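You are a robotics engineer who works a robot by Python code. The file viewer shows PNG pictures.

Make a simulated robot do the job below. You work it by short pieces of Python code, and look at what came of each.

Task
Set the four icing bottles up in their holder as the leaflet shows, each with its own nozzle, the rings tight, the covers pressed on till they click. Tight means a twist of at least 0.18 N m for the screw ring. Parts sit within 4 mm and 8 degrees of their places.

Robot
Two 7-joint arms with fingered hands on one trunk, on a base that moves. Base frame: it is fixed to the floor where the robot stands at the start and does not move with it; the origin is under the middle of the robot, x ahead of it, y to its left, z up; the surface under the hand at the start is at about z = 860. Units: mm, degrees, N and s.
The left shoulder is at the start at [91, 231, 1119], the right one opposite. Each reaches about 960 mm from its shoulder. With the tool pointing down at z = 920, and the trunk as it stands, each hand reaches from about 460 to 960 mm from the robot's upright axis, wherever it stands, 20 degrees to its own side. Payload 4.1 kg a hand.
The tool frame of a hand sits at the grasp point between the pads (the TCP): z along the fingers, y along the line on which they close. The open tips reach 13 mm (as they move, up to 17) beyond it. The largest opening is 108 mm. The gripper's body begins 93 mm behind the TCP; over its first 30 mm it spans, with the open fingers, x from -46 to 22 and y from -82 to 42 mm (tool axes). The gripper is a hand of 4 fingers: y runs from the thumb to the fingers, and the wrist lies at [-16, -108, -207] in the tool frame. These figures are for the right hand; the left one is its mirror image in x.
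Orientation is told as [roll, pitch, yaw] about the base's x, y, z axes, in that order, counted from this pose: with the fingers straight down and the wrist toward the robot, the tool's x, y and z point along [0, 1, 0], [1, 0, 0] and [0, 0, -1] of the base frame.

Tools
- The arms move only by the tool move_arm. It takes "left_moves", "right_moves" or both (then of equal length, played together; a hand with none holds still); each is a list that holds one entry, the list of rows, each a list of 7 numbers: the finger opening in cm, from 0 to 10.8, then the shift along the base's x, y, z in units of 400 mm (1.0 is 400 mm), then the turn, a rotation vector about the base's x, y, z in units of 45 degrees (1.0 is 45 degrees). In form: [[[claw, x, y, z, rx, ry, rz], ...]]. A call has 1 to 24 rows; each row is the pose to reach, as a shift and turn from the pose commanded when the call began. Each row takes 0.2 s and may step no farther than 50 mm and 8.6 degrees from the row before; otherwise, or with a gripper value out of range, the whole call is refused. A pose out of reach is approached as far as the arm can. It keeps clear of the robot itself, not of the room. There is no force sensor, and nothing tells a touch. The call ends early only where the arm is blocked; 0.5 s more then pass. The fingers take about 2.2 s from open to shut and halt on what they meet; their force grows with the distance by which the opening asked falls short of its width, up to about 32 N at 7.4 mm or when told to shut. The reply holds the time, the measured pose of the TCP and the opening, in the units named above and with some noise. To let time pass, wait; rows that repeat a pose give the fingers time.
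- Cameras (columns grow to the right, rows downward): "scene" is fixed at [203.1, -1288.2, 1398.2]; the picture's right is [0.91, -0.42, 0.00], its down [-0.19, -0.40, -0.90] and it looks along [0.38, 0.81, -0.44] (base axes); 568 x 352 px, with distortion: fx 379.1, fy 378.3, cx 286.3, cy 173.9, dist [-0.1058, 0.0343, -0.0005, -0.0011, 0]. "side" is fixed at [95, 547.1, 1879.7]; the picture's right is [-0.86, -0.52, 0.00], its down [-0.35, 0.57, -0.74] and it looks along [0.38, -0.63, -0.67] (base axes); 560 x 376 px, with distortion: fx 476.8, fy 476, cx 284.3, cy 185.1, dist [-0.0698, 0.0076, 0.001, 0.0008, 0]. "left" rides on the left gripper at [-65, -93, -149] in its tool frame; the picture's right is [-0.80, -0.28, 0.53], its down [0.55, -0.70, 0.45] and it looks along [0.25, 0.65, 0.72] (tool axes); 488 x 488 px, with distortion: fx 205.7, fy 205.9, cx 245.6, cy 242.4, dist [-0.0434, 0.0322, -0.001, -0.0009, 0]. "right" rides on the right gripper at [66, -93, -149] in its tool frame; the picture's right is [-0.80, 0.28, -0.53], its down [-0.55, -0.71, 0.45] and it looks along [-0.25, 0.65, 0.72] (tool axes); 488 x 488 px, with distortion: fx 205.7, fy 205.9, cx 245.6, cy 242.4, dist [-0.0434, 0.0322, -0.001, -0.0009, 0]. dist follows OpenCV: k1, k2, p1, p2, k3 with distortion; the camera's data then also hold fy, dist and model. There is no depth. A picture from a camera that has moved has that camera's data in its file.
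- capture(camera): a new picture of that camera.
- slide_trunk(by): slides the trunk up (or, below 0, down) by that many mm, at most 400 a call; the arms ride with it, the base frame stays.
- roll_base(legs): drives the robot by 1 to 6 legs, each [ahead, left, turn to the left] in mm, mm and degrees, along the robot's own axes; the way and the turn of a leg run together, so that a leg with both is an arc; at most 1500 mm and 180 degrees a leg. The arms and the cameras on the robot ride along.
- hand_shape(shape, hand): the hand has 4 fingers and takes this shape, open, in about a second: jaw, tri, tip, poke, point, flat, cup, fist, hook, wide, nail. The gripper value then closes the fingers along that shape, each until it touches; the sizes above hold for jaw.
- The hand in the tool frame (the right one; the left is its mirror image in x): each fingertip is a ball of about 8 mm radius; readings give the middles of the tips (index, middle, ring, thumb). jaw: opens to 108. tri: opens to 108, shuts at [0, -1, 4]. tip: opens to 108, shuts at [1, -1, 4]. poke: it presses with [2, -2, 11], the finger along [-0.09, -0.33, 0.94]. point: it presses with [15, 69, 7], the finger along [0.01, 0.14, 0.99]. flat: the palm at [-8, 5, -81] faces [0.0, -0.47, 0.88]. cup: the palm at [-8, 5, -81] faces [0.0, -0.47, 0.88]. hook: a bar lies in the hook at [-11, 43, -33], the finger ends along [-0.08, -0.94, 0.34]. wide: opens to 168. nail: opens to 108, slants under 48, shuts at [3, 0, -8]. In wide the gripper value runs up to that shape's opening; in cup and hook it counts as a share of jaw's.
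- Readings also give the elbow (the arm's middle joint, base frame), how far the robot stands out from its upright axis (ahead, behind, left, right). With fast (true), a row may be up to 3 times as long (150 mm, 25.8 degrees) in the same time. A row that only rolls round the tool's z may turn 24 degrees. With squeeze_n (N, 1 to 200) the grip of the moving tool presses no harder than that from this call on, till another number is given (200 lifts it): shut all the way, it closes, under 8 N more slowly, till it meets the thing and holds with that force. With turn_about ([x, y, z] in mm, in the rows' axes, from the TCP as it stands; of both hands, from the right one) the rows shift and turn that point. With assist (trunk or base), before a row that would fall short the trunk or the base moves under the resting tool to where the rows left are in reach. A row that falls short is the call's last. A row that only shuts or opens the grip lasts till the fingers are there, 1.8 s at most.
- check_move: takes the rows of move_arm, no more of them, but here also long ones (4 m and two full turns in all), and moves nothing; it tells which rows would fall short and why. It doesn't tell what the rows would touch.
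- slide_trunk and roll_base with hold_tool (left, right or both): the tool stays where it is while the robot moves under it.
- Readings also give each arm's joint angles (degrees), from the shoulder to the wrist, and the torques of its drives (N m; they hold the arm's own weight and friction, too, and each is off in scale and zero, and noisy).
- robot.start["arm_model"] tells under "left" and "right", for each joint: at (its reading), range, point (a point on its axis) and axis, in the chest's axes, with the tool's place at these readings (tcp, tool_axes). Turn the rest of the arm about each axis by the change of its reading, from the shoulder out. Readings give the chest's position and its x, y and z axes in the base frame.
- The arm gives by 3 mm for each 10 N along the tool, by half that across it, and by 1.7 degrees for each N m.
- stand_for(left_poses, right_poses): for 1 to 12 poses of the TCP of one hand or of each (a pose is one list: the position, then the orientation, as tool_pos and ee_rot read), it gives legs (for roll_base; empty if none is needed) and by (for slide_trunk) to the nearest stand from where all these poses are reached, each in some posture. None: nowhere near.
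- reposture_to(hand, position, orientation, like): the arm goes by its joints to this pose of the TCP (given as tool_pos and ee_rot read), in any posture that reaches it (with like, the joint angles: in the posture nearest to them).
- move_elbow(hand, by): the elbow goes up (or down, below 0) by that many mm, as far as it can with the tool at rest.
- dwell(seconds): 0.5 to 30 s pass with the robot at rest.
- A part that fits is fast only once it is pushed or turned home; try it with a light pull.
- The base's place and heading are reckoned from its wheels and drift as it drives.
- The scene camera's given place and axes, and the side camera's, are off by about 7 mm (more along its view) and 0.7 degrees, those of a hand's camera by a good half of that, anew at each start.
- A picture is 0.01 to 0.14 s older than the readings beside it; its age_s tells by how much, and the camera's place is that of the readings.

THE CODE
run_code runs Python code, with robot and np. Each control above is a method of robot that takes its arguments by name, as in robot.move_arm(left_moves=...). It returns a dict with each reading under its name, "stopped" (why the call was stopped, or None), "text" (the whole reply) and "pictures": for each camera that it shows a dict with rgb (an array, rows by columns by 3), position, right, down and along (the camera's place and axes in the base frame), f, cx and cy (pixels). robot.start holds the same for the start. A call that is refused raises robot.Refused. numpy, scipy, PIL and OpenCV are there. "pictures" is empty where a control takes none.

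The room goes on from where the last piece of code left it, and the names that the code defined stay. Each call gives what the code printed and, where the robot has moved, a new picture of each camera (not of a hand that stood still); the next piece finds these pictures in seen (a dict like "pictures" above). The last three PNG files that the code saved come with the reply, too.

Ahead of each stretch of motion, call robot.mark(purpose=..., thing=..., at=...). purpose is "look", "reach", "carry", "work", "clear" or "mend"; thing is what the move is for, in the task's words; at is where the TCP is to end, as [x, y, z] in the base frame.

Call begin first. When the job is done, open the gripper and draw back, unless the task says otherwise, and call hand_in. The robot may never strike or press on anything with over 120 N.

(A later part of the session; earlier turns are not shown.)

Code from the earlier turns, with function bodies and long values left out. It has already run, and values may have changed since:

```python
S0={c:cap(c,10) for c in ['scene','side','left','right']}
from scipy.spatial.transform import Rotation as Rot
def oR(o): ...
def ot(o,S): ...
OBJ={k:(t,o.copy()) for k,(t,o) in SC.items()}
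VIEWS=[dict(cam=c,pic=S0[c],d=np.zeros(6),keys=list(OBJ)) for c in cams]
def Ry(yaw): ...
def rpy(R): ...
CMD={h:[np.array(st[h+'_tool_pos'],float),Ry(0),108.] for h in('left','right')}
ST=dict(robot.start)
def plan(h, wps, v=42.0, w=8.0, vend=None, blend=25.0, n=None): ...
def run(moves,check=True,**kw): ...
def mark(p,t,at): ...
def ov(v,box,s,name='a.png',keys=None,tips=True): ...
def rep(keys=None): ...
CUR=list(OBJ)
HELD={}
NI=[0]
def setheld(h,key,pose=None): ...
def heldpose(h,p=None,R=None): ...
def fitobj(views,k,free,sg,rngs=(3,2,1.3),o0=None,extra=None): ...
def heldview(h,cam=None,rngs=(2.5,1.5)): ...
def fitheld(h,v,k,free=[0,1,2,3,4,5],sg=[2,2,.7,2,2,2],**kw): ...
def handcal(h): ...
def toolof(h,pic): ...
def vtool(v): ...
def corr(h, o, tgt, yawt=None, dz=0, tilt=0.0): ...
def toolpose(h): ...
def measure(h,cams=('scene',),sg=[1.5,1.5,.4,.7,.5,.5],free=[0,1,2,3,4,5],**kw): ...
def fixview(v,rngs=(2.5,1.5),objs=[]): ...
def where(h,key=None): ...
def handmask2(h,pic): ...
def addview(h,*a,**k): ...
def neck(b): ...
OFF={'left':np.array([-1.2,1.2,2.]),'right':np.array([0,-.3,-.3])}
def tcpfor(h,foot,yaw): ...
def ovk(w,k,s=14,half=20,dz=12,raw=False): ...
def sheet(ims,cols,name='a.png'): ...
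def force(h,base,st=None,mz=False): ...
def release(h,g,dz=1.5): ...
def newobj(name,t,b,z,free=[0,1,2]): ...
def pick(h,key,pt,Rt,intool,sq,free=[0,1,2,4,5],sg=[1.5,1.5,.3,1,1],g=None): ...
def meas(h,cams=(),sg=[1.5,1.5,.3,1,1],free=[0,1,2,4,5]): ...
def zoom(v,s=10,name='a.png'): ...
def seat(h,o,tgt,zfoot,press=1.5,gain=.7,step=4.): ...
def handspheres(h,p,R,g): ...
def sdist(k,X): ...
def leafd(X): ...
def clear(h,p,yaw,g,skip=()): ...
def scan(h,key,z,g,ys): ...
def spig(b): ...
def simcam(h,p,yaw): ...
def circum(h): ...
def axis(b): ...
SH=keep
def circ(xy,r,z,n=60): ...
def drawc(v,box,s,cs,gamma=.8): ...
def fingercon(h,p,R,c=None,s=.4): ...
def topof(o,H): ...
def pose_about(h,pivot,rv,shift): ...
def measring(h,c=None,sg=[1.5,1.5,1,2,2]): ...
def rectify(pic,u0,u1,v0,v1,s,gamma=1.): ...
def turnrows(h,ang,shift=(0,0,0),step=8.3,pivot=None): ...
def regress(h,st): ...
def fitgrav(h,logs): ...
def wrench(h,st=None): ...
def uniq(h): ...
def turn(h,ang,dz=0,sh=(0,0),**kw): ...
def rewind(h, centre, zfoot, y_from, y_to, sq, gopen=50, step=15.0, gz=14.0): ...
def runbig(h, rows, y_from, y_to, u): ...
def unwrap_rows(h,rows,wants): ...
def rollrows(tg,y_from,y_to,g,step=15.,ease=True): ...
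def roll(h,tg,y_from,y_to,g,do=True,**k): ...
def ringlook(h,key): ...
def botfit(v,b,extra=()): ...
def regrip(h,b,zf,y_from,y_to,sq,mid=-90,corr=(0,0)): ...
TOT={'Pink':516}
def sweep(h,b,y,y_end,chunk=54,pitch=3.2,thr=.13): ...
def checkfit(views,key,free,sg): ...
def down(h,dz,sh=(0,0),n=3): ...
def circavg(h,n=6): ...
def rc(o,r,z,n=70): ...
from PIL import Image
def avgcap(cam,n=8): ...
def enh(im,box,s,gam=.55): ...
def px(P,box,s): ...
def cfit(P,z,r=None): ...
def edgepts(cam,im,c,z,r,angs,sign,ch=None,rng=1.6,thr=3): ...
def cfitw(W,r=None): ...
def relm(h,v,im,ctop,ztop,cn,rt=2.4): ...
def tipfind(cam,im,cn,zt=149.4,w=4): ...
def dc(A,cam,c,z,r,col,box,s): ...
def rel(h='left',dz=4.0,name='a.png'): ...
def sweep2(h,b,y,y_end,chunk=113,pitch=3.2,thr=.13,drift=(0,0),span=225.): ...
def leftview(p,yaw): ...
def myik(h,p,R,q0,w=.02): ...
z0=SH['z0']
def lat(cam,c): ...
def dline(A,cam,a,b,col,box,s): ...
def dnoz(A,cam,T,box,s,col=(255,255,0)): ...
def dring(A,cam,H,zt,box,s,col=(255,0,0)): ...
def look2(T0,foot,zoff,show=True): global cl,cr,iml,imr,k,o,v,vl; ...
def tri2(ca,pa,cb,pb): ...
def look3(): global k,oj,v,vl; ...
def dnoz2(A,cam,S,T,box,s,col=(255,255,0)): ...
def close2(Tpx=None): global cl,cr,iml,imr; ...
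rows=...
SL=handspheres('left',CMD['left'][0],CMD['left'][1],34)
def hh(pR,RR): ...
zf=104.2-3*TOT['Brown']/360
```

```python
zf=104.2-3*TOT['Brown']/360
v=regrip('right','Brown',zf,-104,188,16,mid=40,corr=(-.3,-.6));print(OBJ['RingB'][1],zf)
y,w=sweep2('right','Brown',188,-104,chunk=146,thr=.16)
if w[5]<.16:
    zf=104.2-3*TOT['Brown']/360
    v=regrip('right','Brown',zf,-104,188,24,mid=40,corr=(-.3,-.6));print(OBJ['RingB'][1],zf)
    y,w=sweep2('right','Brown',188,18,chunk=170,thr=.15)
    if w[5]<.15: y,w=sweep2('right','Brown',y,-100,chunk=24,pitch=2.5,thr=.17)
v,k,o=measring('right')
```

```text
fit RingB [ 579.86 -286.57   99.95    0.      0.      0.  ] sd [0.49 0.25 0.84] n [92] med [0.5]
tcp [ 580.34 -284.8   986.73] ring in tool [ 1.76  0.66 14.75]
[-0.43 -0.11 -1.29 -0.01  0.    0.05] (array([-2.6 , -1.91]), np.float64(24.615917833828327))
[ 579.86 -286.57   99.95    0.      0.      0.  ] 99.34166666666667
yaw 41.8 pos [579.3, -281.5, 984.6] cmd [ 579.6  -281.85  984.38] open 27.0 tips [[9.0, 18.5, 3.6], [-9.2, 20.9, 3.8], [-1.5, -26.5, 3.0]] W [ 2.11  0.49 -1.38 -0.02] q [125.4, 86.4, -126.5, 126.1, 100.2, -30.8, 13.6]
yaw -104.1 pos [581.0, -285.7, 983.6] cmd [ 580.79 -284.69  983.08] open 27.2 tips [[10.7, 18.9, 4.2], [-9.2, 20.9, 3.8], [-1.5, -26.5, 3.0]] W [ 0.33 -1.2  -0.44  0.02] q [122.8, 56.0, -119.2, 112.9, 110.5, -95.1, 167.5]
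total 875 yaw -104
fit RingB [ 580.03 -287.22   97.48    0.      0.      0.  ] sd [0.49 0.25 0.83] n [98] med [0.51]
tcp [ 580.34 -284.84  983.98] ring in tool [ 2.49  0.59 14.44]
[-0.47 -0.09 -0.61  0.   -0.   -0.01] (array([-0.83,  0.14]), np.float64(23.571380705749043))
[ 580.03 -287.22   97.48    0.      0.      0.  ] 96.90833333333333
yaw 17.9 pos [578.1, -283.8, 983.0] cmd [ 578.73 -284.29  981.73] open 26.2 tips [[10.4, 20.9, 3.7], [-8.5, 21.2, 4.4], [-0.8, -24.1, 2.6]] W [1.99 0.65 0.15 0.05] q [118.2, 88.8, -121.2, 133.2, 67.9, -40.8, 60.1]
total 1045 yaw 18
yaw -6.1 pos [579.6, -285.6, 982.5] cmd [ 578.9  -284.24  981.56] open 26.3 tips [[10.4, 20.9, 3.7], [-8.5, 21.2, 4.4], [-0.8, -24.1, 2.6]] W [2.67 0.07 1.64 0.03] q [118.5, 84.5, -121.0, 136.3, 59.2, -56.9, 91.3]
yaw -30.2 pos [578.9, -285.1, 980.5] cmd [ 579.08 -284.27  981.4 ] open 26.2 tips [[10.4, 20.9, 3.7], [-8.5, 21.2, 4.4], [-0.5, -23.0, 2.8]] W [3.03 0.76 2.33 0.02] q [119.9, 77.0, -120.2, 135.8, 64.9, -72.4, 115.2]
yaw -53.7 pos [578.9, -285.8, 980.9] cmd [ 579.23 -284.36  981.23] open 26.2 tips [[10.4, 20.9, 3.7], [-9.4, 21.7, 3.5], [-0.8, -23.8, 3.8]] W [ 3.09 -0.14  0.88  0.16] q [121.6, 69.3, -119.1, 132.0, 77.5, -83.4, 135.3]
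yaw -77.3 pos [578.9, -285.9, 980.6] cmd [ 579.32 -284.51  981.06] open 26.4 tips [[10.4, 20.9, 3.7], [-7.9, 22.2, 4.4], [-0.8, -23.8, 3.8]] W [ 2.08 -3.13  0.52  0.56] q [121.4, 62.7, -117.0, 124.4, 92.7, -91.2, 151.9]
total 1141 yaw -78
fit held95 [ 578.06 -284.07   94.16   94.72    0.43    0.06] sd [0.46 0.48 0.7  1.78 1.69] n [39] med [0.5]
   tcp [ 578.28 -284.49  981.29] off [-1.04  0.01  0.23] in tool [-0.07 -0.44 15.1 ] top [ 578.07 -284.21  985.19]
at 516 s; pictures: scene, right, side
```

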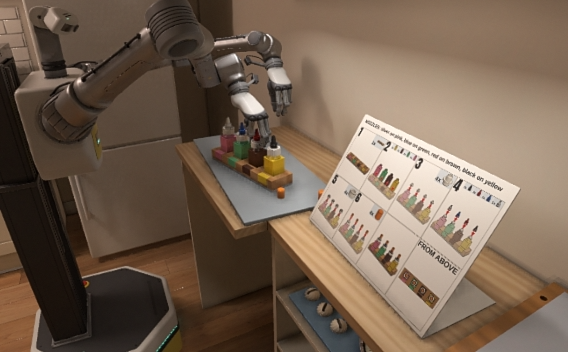

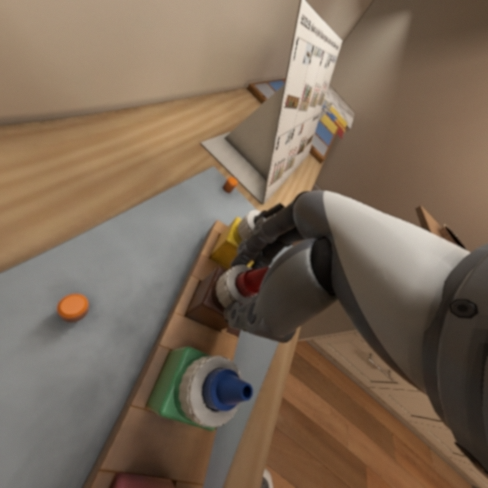

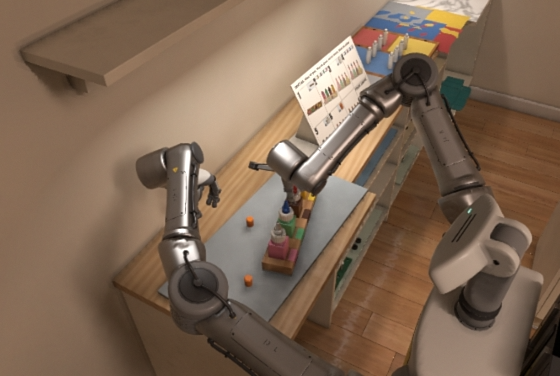

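```python
OBJ['RingB']=('ring',np.array([579,-284.3,95.,0,0,0]));CUR.append('RingB')
vl=addview('left',skip=['RingB']);fixview(vl)
o0=OBJ['hold'][1].copy();checkfit([vl],'hold',[0,1,3],[2,2,5]);OBJ['hold'][1][:]=o0
for h,key in (('left','cov2'),('left','cov1'),('right','cov3'),('right','cov4')):
    print(OBJ[key][1][:2]);scan(h,key,18,34,range(-120,121,15))
print(CUR)
im0=S0 if False else None
r=robot.capture(camera='scene');Image.fromarray(r['pictures']['scene']['rgb'][110:290,305:500]).resize((1170,1080),Image.LANCZOS).save('a.png')
w=[w for w in VIEWS if w['cam']=='right'];print(len(w))
```

```text
fit hold [ 563.04 -248.73    0.    -73.47    0.      0.  ] sd [0.07 0.09 0.04] n [319] med [0.15]
   was [ 563.04 -248.84    0.    -73.57    0.      0.  ]
[ 677.18 -205.75]
cov2 [(-120, 40.6, 'hold'), (-105, 45.9, 'hold'), (-90, 49.8, 'NozP'), (-75, 25.8, 'NozP'), (-60, 16.8, 'NozP'), (-45, 0.1, 'NozG'), (-30, -8.2, 'NozG'), (-15, 6.7, 'NozG'), (0, -6.7, 'NozB'), (15, 1.0, 'NozB'), (30, 16.4, 'NozB'), (45, 21.2, 'RingB'), (60, 22.5, 'RingB'), (75, 31.0, 'RingB'), (90, 43.1, 'RingB'), (105, 50.7, 'hold'), (120, 44.6, 'hold')]
[563.76 -31.94]
cov1 [(-120, 8.2, 'hold'), (-105, 8.9, 'hold'), (-90, 8.5, 'hold'), (-75, 8.6, 'hold'), (-60, 14.5, 'hold'), (-45, 23.0, 'hold'), (-30, 31.7, 'hold'), (-15, 38.8, 'hold'), (0, 45.7, 'hold'), (15, 20.6, 'NozP'), (30, -2.7, 'NozP'), (45, -7.5, 'NozP'), (60, 6.5, 'NozP'), (75, 4.6, 'RingP'), (90, 2.2, 'RingP'), (105, 8.7, 'RingP'), (120, 18.2, 'hold')]
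[ 583.52 -444.96]
cov3 [(-120, -13.7, 'RingY'), (-105, -13.4, 'Yellow'), (-90, -9.5, 'hold'), (-75, -9.9, 'hold'), (-60, -2.2, 'hold'), (-45, 6.6, 'hold'), (-30, 14.5, 'hold'), (-15, 21.3, 'hold'), (0, 23.9, 'hold'), (15, 15.4, 'hold'), (30, 7.0, 'hold'), (45, -0.2, 'hold'), (60, -5.3, 'hold'), (75, -8.1, 'hold'), (90, -9.3, 'hold'), (105, -7.7, 'hold'), (120, -9.2, 'hold')]
[ 681.35 -503.54]
cov4 [(-120, 15.8, 'leaf'), (-105, 14.7, 'leaf'), (-90, 16.0, 'leaf'), (-75, 13.2, 'leaf'), (-60, 11.5, 'leaf'), (-45, 10.4, 'leaf'), (-30, 12.2, 'leaf'), (-15, 15.0, 'leaf'), (0, 18.5, 'leaf'), (15, 16.8, 'leaf'), (30, 11.4, 'leaf'), (45, 2.2, 'leaf'), (60, -11.2, 'leaf'), (75, -23.0, 'leaf'), (90, -29.5, 'leaf'), (105, -24.4, 'leaf'), (120, -15.5, 'leaf')]
['cov1', 'cov2', 'cov3', 'cov4', 'hold', 'Pink', 'Yellow', 'Green', 'Brown', 'InsP', 'InsG', 'InsB', 'InsY', 'NozY', 'NozB', 'NozG', 'NozP', 'RingP', 'RingG', 'RingY', 'RingB']
50
at 516 s; pictures: a.png
```

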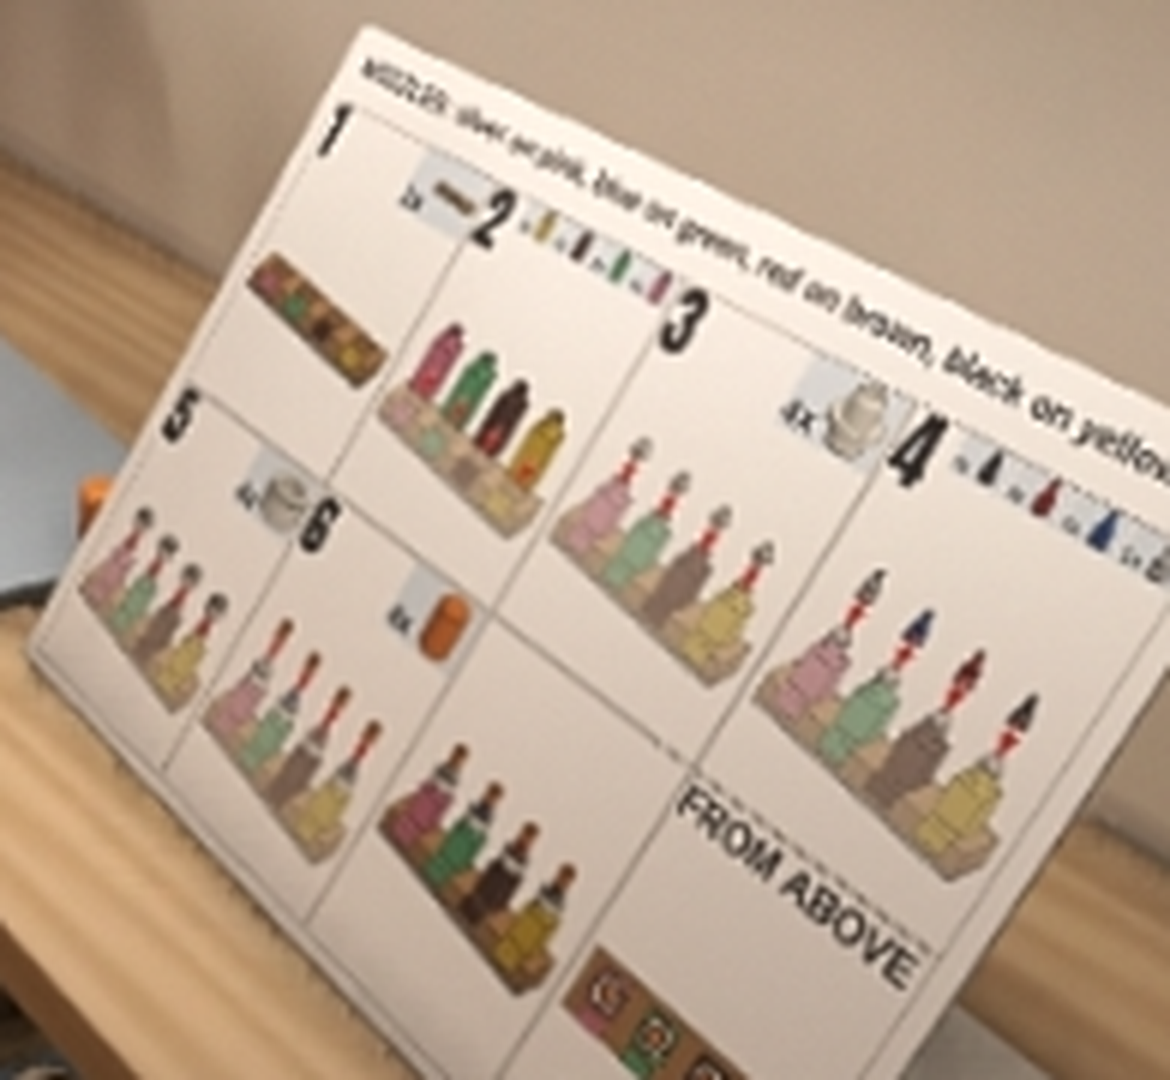

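```python
def pairclear(A,B):
    out=[]
    for (p,R,g),(p2,R2,g2) in zip(A,B):
        SA=handspheres('left',p,R,max(g,20));SB=handspheres('right',p2,R2,max(g2,20))
        if isinstance(SA,tuple): a,ra,b,rb=np.array(SA[0]),np.array(SA[1]),np.array(SB[0]),np.array(SB[1])
        else: a,b=np.array(SA),np.array(SB);ra,rb=a[:,3],b[:,3]
        out.append((np.linalg.norm(a[:,None,:3]-b[None,:,:3],axis=2)-ra[:,None]-rb[None]).min())
    return np.round(out)
def pad(rows,n,front=0,first=None): 
    rows=[first]*front+list(rows);return rows+[rows[-1]]*(n-len(rows))
mark('clear','screw ring (brown bottle)',[579,-284,1055])
c0,R0,g=CMD['right'];run({'right':[(c0,R0,47)]},check=False)
rr_=plan('right',[(c0+[0,0,76],-62,44),(np.array([580,-440,1052]),-14,36),(np.array([583.5,-445,1000]),-5,34),(np.array([583.5,-444.7,z0+18+22]),-5,34)])
ll_=plan('left',[(np.array([685,-190,965]),-90,34),(np.array([677.2,-205.8,z0+18+22])-OFF['left'],-90,34)],n=8)
n=len(rr_);ll_=pad(ll_,n,n-8,tuple(CMD['left']));print(n,pairclear(ll_,rr_))
mark('reach','covers',[583.5,-445,890])
run({'right':rr_,'left':ll_})
vl,ptl,Rtl=where('left','cov2');fitobj([vl],'cov2',[0,1],[1,1]);vr,ptr,Rtr=where('right','cov3');fitobj([vr],'cov3',[0,1],[1,1])
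ov(vl,(170,210,330,370),5,'a.png');ov(vr,(160,210,320,370),5,'b.png')
```

```text
14 [ 95. 118. 143. 165. 189. 215. 232. 240. 235. 209. 192. 183. 179. 178.]
cov2 in tool [ 2.65  2.09 38.61] tcp [ 674.56 -203.64  910.65] cmd [ 679.   -207.8   910.33]
fit cov2 [ 677.45 -205.74    0.      0.      0.      0.  ] sd [0.11 0.13] n [74] med [0.23]
cov3 in tool [ 0.46  1.04 40.82] tcp [ 582.75 -445.31  912.86] cmd [ 583.5  -444.7   912.03]
fit cov3 [ 583.68 -445.09    0.      0.      0.      0.  ] sd [0.19 0.17] n [67] med [0.3]
at 521 s; pictures: scene, right, left, side, a.png, b.png
```

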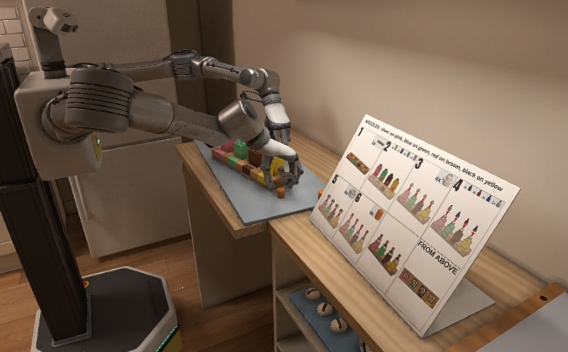

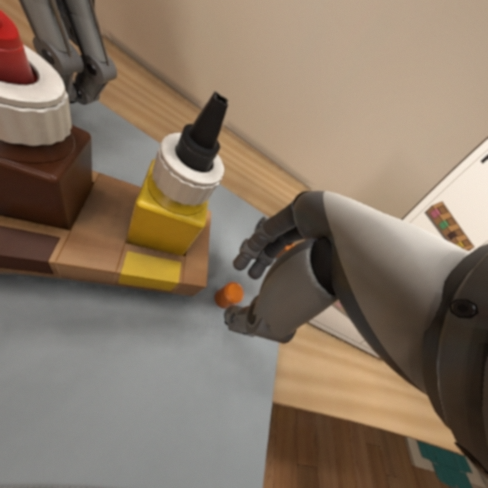

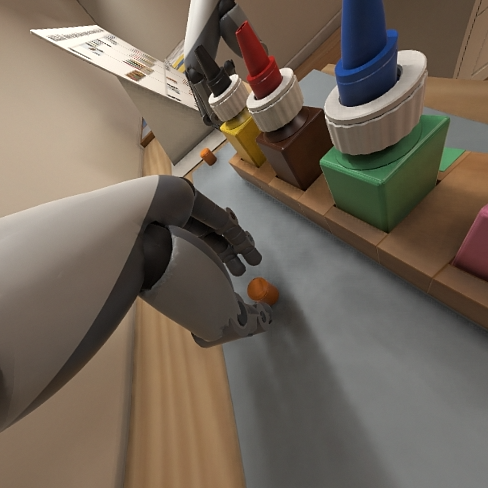

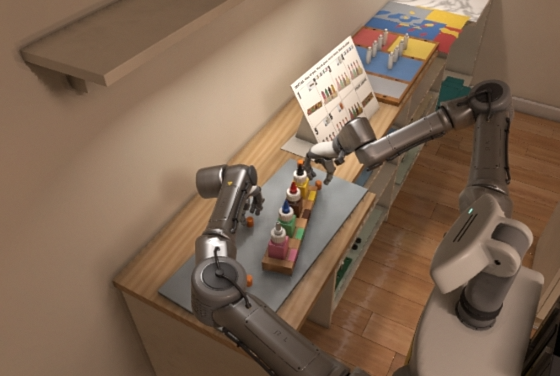

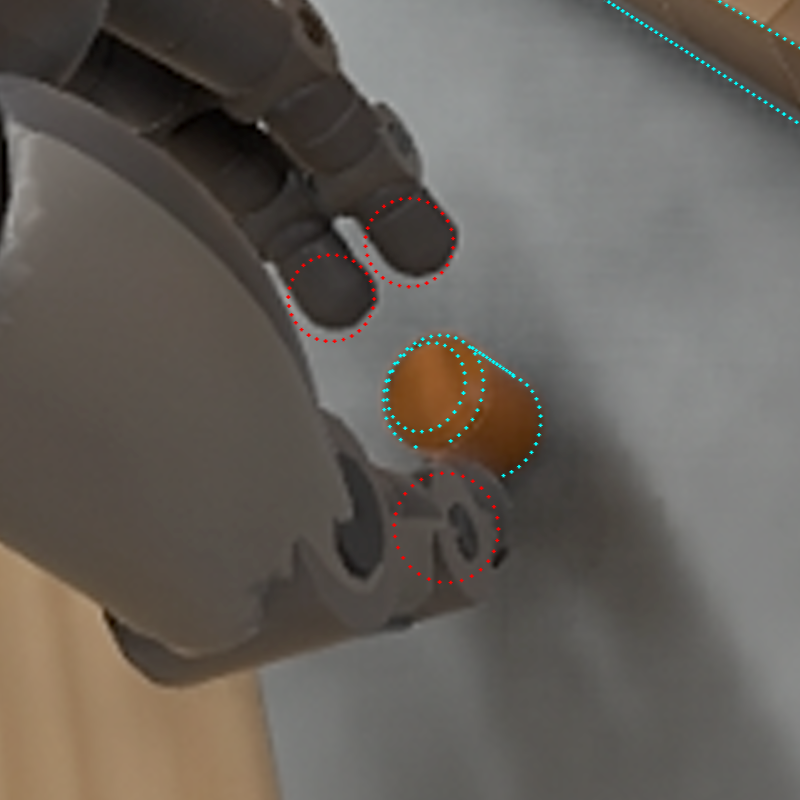

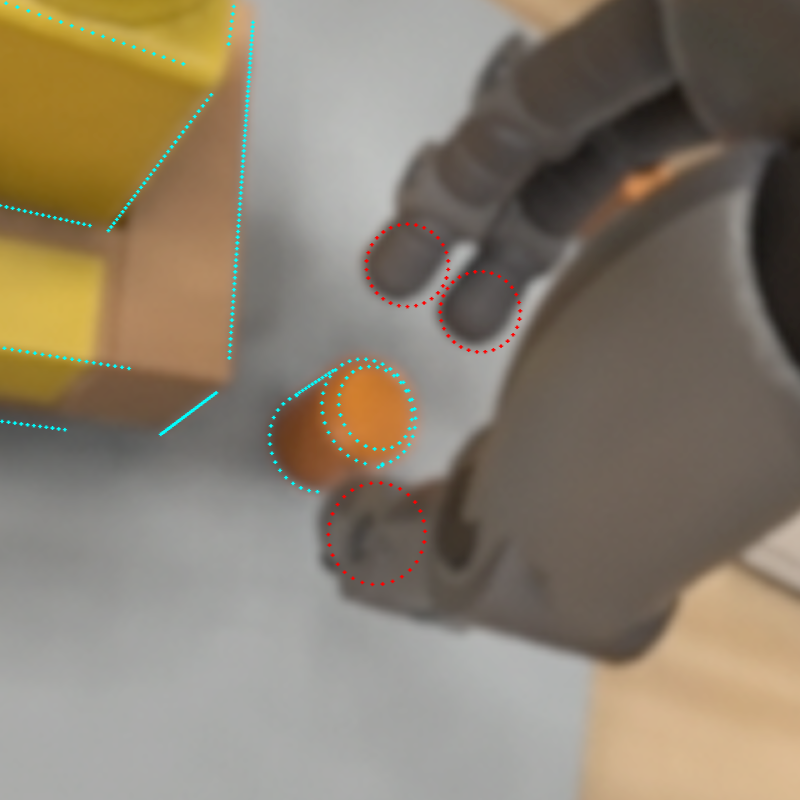

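```python
def pickrows(h,key,pt,Rt,intool,g=34):
    c0,R0,_=CMD[h];d=ot(OBJ[key][1],SH)-Rt@np.array(intool)-pt
    return [(c0+d*[.9,.9,.35],R0,g),(c0+d*[1,1,.8],R0,g),(c0+d,R0,g),(c0+d,R0,0)]
def afterpick(h,key):
    o=OBJ[key][1];CUR.remove(key);v=addview(h);fixview(v);p,R=vtool(v)
    NI[0]+=1;k='held%d'%NI[0];OBJ[k]=(OBJ[key][0],o.copy());v['keys'].append(k);v['skip'].add(k)
    oo=fitheld(h,v,k,free=[0,1,2,4,5],sg=[1.5,1.5,.3,1.5,1.5])
    HELD[h]=dict(t=OBJ[key][0],name=key,p=R.T@(ot(oo,SH)-p),R=R.T@oR(oo));print(h,'tcp',p,'off',p-CMD[h][0],'in tool',HELD[h]['p'],'moved',oo[:2]-o[:2],'open',ST[h+'_opening'],np.array(ST[h+'_fingertips'])[[0,1,3]].tolist(),wrench(h)[0]);return v
mark('reach','covers',[677.4,-205.7,889])
run({'left':pickrows('left','cov2',ptl,Rtl,[-.8,-.3,16.5]),'right':pickrows('right','cov3',ptr,Rtr,[.5,.3,16.5])},check=False,squeeze_n=12)
vl=afterpick('left','cov2');vr=afterpick('right','cov3')
zoom(vl,8,'a.png');zoom(vr,8,'b.png')
for b,kk in (('Green','NozG'),('Brown','NozB'),('Yellow','NozY')):
    o0=OBJ[kk][1].copy();fitobj([vl,vr],kk,[0,1,2],[1.5,1.5,.7]);print(kk,o0[:3],OBJ[kk][1][:3],axis(b))
```

```text
fit held96 [ 676.55 -206.09    0.09    0.      0.39   -1.82] sd [0.21 0.35 0.28 0.74 0.55] n [85] med [0.19]
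left tcp [ 679.52 -206.44  889.76] off [-3.19  3.75  1.55] in tool [-2.97 -0.38 17.63] moved [-0.9  -0.36] open 10.3 [[-10.6, 12.9, 5.5], [8.5, 8.1, 3.2], [0.7, -17.1, 3.2]] [ 0.05 -0.22  0.6   0.   -0.01  0.03]
fit held97 [ 585.26 -446.72    0.09    0.     -0.22    1.23] sd [0.46 0.37 0.29 0.95 1.07] n [70] med [0.31]
right tcp [ 584.38 -445.12  888.16] off [ 0.16 -0.18  0.46] in tool [-1.46  1.08 16.05] moved [ 1.58 -1.63] open 12.0 [[8.8, 11.7, 5.3], [-10.5, 13.8, 3.4], [-0.2, -16.1, 3.2]] [ 1.52  0.16 -0.29 -0.   -0.02 -0.01]
fit NozG [ 556.76 -208.9   109.63    0.      0.      0.  ] sd [0.77 1.29 0.7 ] n [9] med [0.47]
NozG [ 557.32 -209.23  109.63] [ 556.76 -208.9   109.63] [ 557.4  -208.99  872.03]
fit NozB [ 579.69 -282.59  109.79    0.      0.      0.  ] sd [0.19 0.71 0.14] n [72] med [0.22]
NozB [ 579.77 -283.79  109.72] [ 579.69 -282.59  109.79] [ 579.43 -284.21  872.03]
fit NozY [ 601.37 -359.2   110.01    0.      0.      0.  ] sd [0.09 0.05 0.07] n [72, 141] med [0.49, 0.54]
NozY [ 603.89 -358.7   109.84] [ 601.37 -359.2   110.01] [ 603.45 -359.4   872.03]
at 523 s; pictures: scene, right, left, side, a.png, b.png
```

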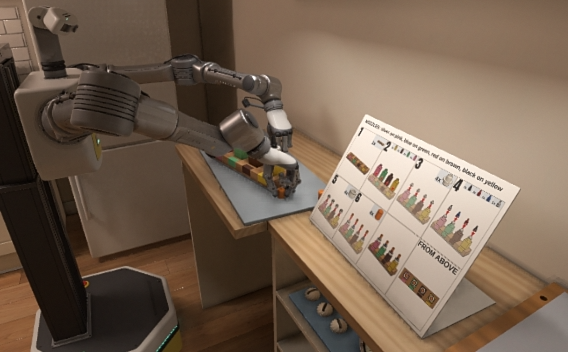

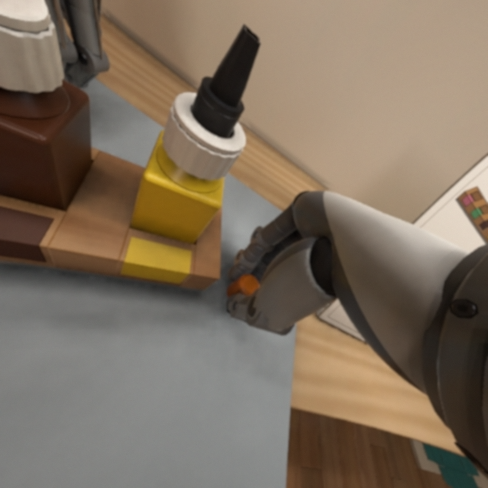

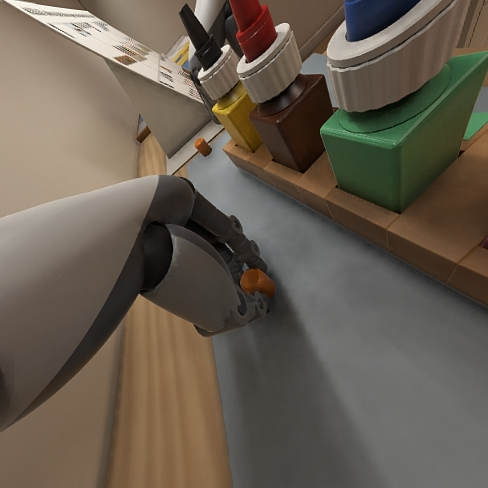

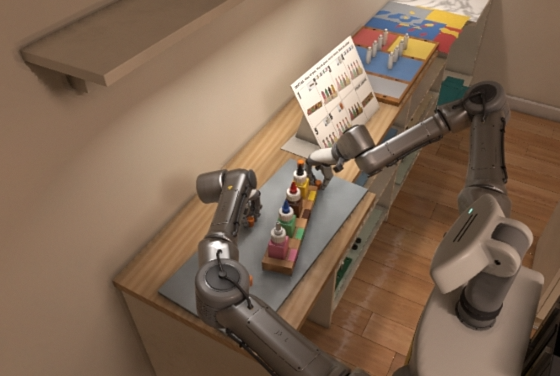

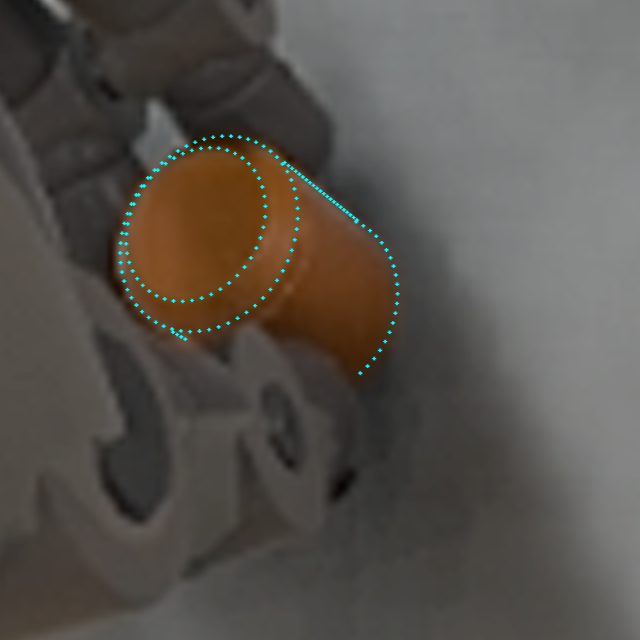

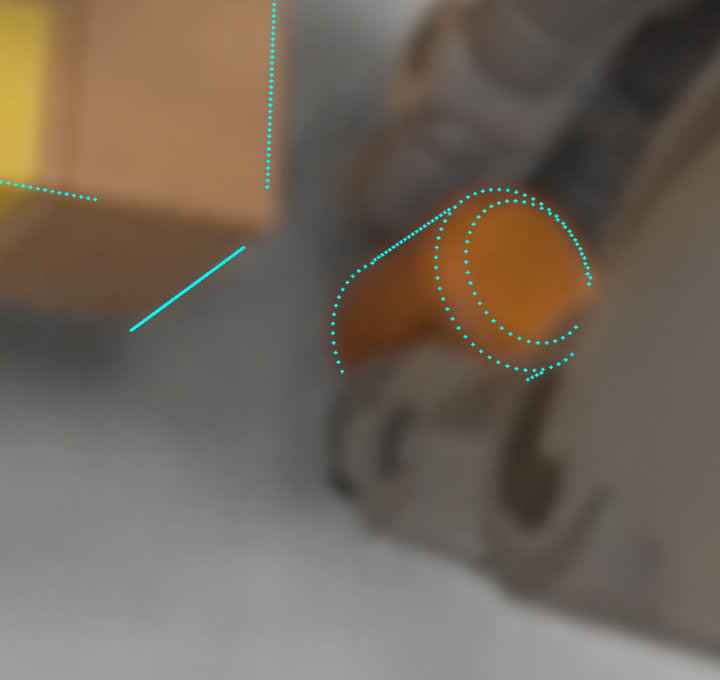

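```python
def coverpose(h,xy,zf,yaw,off,lev=.7):
    R=Ry(yaw);up=R@HELD[h]['R'][:,2];rv=np.cross(up,[0,0,1])*lev;R=Rot.from_rotvec(rv).as_matrix()@R
    return np.r_[xy,z0+zf]-R@HELD[h]['p']-off,R
pl,Rl=coverpose('left',[556.8,-209.5],153,-90,np.array([-2.5,2.5,1.5]));pr,Rr_=coverpose('right',[602,-359.2],153,12,np.array([-.5,0,.3]))
cl0=CMD['left'][0];cr0=CMD['right'][0]
ll_=plan('left',[(cl0+[0,0,70],-90,0),(np.array([650,-207,1050]),Rl,0),(np.r_[pl[:2],1049],Rl,0),(pl,Rl,0)],blend=18)
rr_=plan('right',[(cr0+[0,0,100],0,0),(np.array([586,-432,1050]),Rr_,0),(np.r_[pr[:2],1049],Rr_,0),(pr,Rr_,0)],blend=18,n=len(ll_))
print(np.array([np.r_[a[0],b[0]] for a,b in zip(ll_,rr_)]).round(0),pairclear(ll_,rr_))
print([clear('left',p,-90,20) for p,R,g in ll_[:-1]]);print([clear('right',p,rpy(R)[2],20) for p,R,g in rr_[:-1]])
```

```text
[[ 683. -210.  909.  584. -445.  908.]
 [ 682. -210.  948.  584. -445.  944.]
 [ 673. -209.  985.  584. -445.  980.]
 [ 660. -208. 1021.  585. -439. 1016.]
 [ 641. -208. 1048.  587. -427. 1046.]
 [ 603. -210. 1049.  594. -395. 1049.]
 [ 574. -212. 1048.  599. -368. 1048.]
 [ 563. -212. 1043.  601. -358. 1043.]
 [ 563. -212. 1041.  601. -358. 1041.]] [181. 180. 177. 168. 151. 115.  85.  70.  70.]
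[(60.3, 'NozP'), (71.2, 'hold'), (71.3, 'RingB'), (71.9, 'RingB'), (66.6, 'NozG'), (35.5, 'NozG'), (19.9, 'NozG'), (13.8, 'NozG')]
[(23.5, 'hold'), (35.7, 'hold'), (47.1, 'Yellow'), (48.3, 'RingY'), (45.6, 'NozY'), (22.0, 'NozY'), (15.4, 'NozY'), (14.0, 'NozY')]
at 523 s; pictures: none, as the robot has not moved
```

```python
mark('carry','covers (green and yellow bottles)',pl.tolist())
run({'left':ll_,'right':rr_})
def covlook(h,b,name):
    v,k=heldview(h);p,R=vtool(v);OBJ[k][1][:]=heldpose(h,p,R)
    o=fitheld(h,v,k,free=[0,1,2,4,5],sg=[1,1,.25,1.5,1.5]);HELD[h].update(p=R.T@(ot(o,SH)-p),R=R.T@oR(o))
    v['skip'].discard(k);rk='Ring'+b[0];nk='Noz'+b[0]
    ro=fitobj([v],rk,[0,1],[2,2]).copy();v['skip'].add(k);v['E'].pop(k,None)
    print(h,'tcp',p,'off',p-CMD[h][0],'cover',o[[0,1,2,4,5]],'ring',ro[:3],'noz',OBJ[nk][1][:2],'W',wrench(h)[0][:3])
    ov(v,(225,250,325,350) if h=='left' else (170,245,270,345),8,name,tips=False);return v,o,ro
vl,ol,rl=covlook('left','Green','a.png');vr,or_,rr=covlook('right','Yellow','b.png')
```

```text
fit held98 [ 555.68 -209.53  153.87   -0.02    1.19   -0.23] sd [0.16 0.27 0.24 0.64 0.5 ] n [85] med [0.2]
fit RingG [ 557.49 -209.63   95.3     0.      0.      0.  ] sd [0.14 0.17] n [79] med [0.31]
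left tcp [ 559.   -210.2  1043.42] off [-3.66  2.08  2.32] cover [ 555.68 -209.53  153.87    1.19   -0.23] ring [ 557.49 -209.63   95.3 ] noz [ 556.76 -208.9 ] W [ 0.39 -0.15 -0.09]
fit held99 [ 601.3  -359.24  154.89   16.92   -1.44    0.79] sd [0.42 0.26 0.24 0.78 0.95] n [67] med [0.24]
fit RingY [ 601.56 -358.82   95.      0.      0.      0.  ] sd [0.29 0.23] n [71] med [0.33]
right tcp [ 599.99 -357.24 1042.93] off [-0.97  0.82  2.16] cover [ 601.3  -359.24  154.89   -1.44    0.79] ring [ 601.56 -358.82   95.  ] noz [ 601.37 -359.2 ] W [0.34 0.19 0.01]
at 526 s; pictures: scene, right, left, side, a.png, b.png
```

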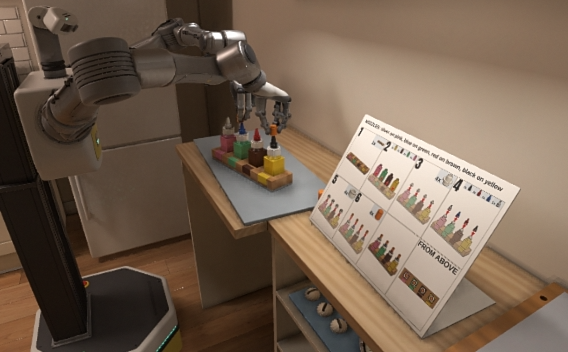

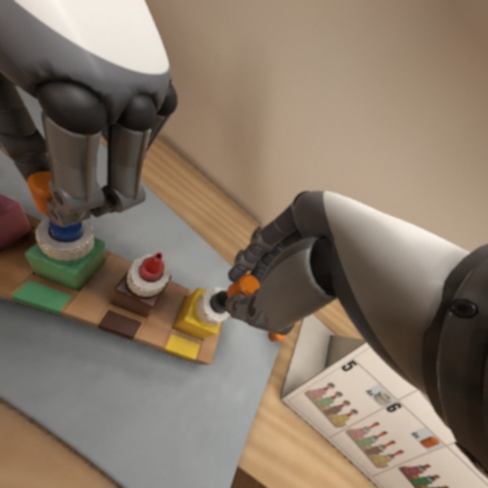

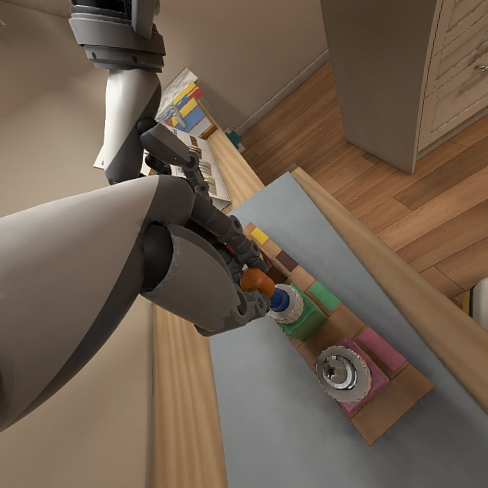

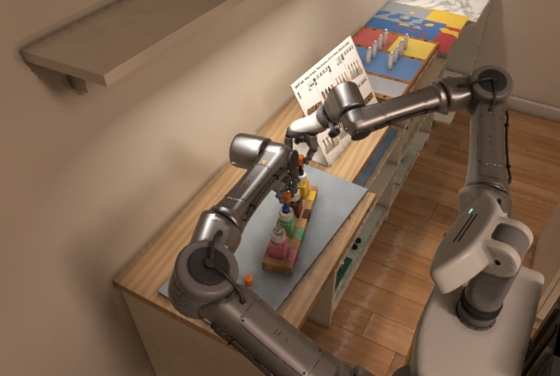

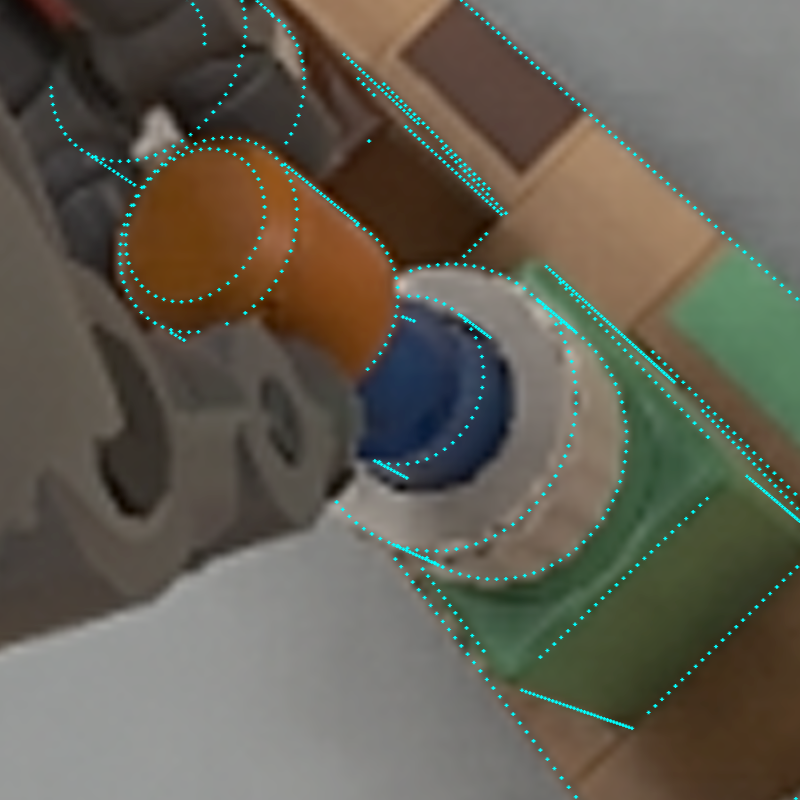

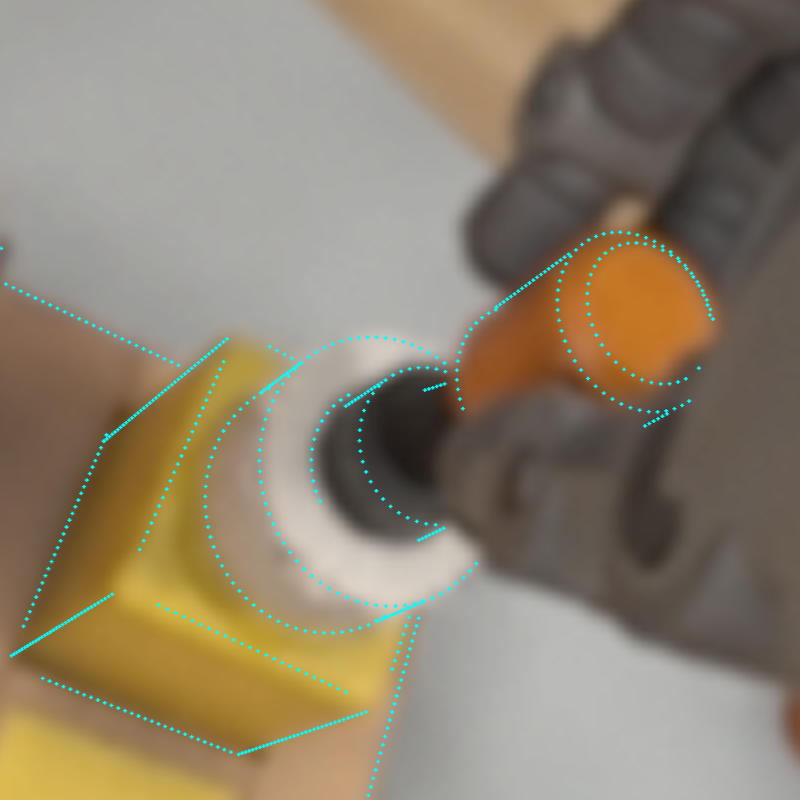

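```python
def downrows(h,d,us=(.2,.5,.75,.92,1.)):
    c0,R0,g=CMD[h];return [(c0+[d[0],d[1],d[2]*u],R0,g) for u in us]
run({'left':downrows('left',(1.4,0,131-153.9)),'right':downrows('right',(.2,.2,131.5-154.9))},check=False)
vl,ol,rl=covlook('left','Green','a.png');vr,or_,rr=covlook('right','Yellow','b.png')
```

```text
fit held100 [ 557.51 -209.05  129.54   -0.05    1.69   -0.46] sd [0.19 0.28 0.24 0.65 0.55] n [84] med [0.24]
fit RingG [ 558.18 -208.73   95.3     0.      0.      0.  ] sd [0.16 0.12] n [76] med [0.39]
left tcp [ 560.69 -209.71 1019.04] off [-3.37  2.57  0.84] cover [ 557.51 -209.05  129.54    1.69   -0.46] ring [ 558.18 -208.73   95.3 ] noz [ 556.76 -208.9 ] W [ 0.57 -0.67  0.84]
fit held101 [ 601.67 -359.35  129.63   16.83   -1.48    0.43] sd [0.44 0.3  0.24 0.85 0.97] n [63] med [0.32]
fit RingY [ 601.8  -358.83   95.      0.      0.      0.  ] sd [0.29 0.21] n [75] med [0.48]
right tcp [ 600.65 -357.46 1017.65] off [-0.5   0.4   0.29] cover [ 601.67 -359.35  129.63   -1.48    0.43] ring [ 601.8  -358.83   95.  ] noz [ 601.37 -359.2 ] W [-0.81 -0.07  1.01]
at 528 s; pictures: scene, right, left, side, a.png, b.png
```

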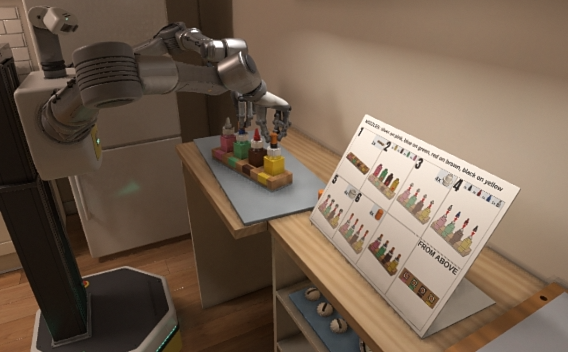

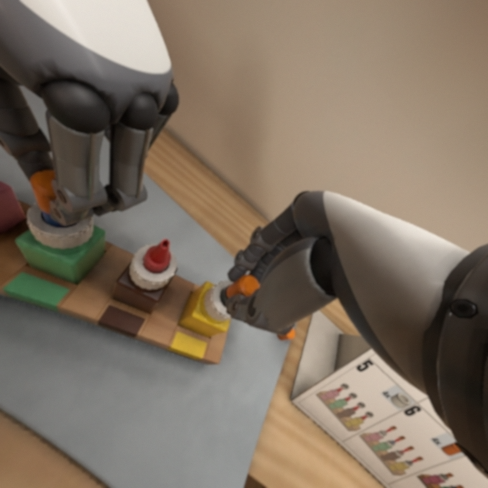

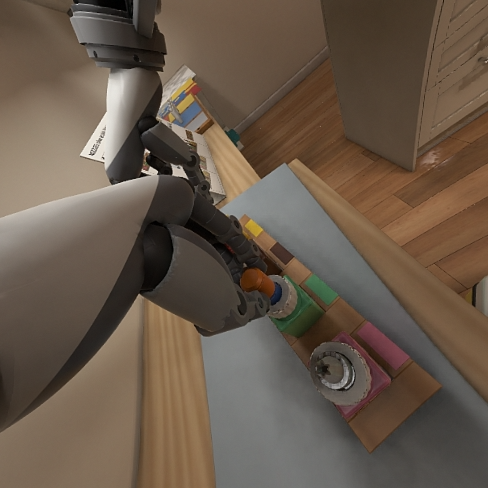

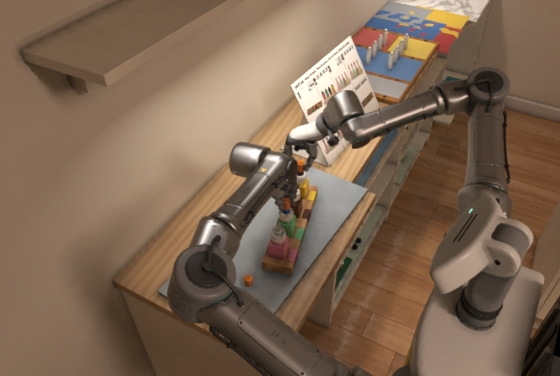

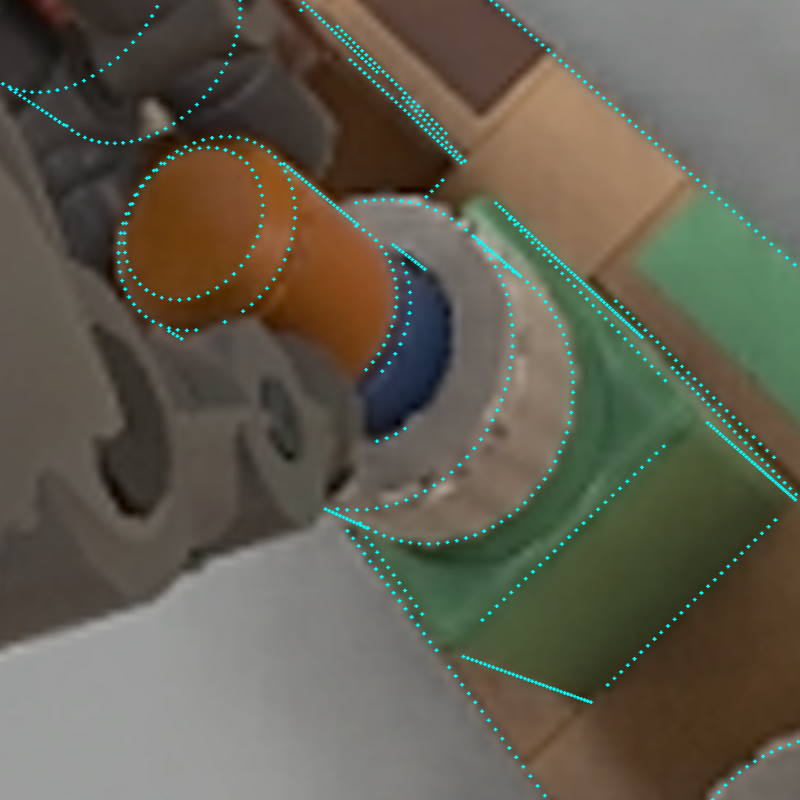

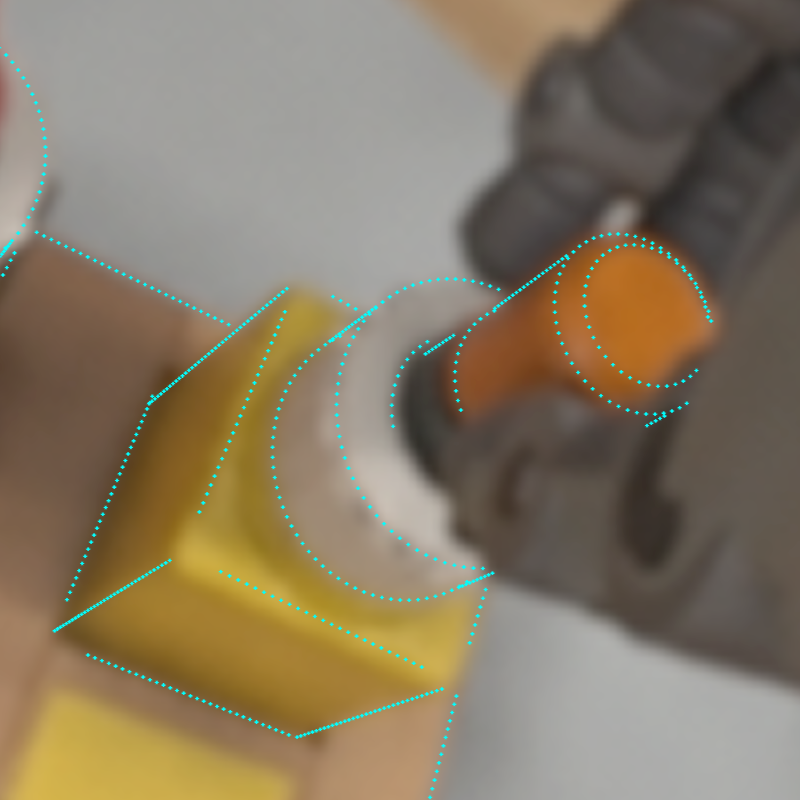

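```python
mark('work','cover (green bottle)',[560.7,-209.7,1016])
def pstep(h,dz,sq=None,n=2,sh=(0,0)):
    c0,R0,g=CMD[h];kw={} if sq is None else dict(squeeze_n=sq)
    run({h:[(c0+[sh[0],sh[1],dz*(i+1)/n],R0,g) for i in range(n)]},check=False,**kw)
    v=addview(h,store=False);fixview(v);p,R=vtool(v);w=wrench(h)[0]
    print(h,'cmd z',CMD[h][0][2].round(1),'read',ST[h+'_tool_pos'],'vis',p,'F',w[:3],'open',ST[h+'_opening']);return w,v
w,v1=pstep('left',-3,24)
w,v2=pstep('left',-3)
ims=[enh(x['pic']['rgb'].astype(float),(232,258,302,322),8,.7) for x in (vl,v1,v2)]
Image.fromarray(np.hstack(ims)).save('a.png')
r=robot.capture(camera='right');Image.fromarray(enh(r['pictures']['right']['rgb'].astype(float),(0,150,130,280),6,.7)).save('b.png')
```

```text
left cmd z 1015.2 read [562.3, -210.3, 1017.9] vis [ 561.85 -208.98 1017.35] F [ 1.26 -1.05  3.37] open 6.8
left cmd z 1012.2 read [562.3, -209.5, 1016.9] vis [ 561.87 -209.94 1016.68] F [ 2.1  -0.19  7.93] open 8.2
at 529 s; pictures: scene, side, a.png, b.png
```

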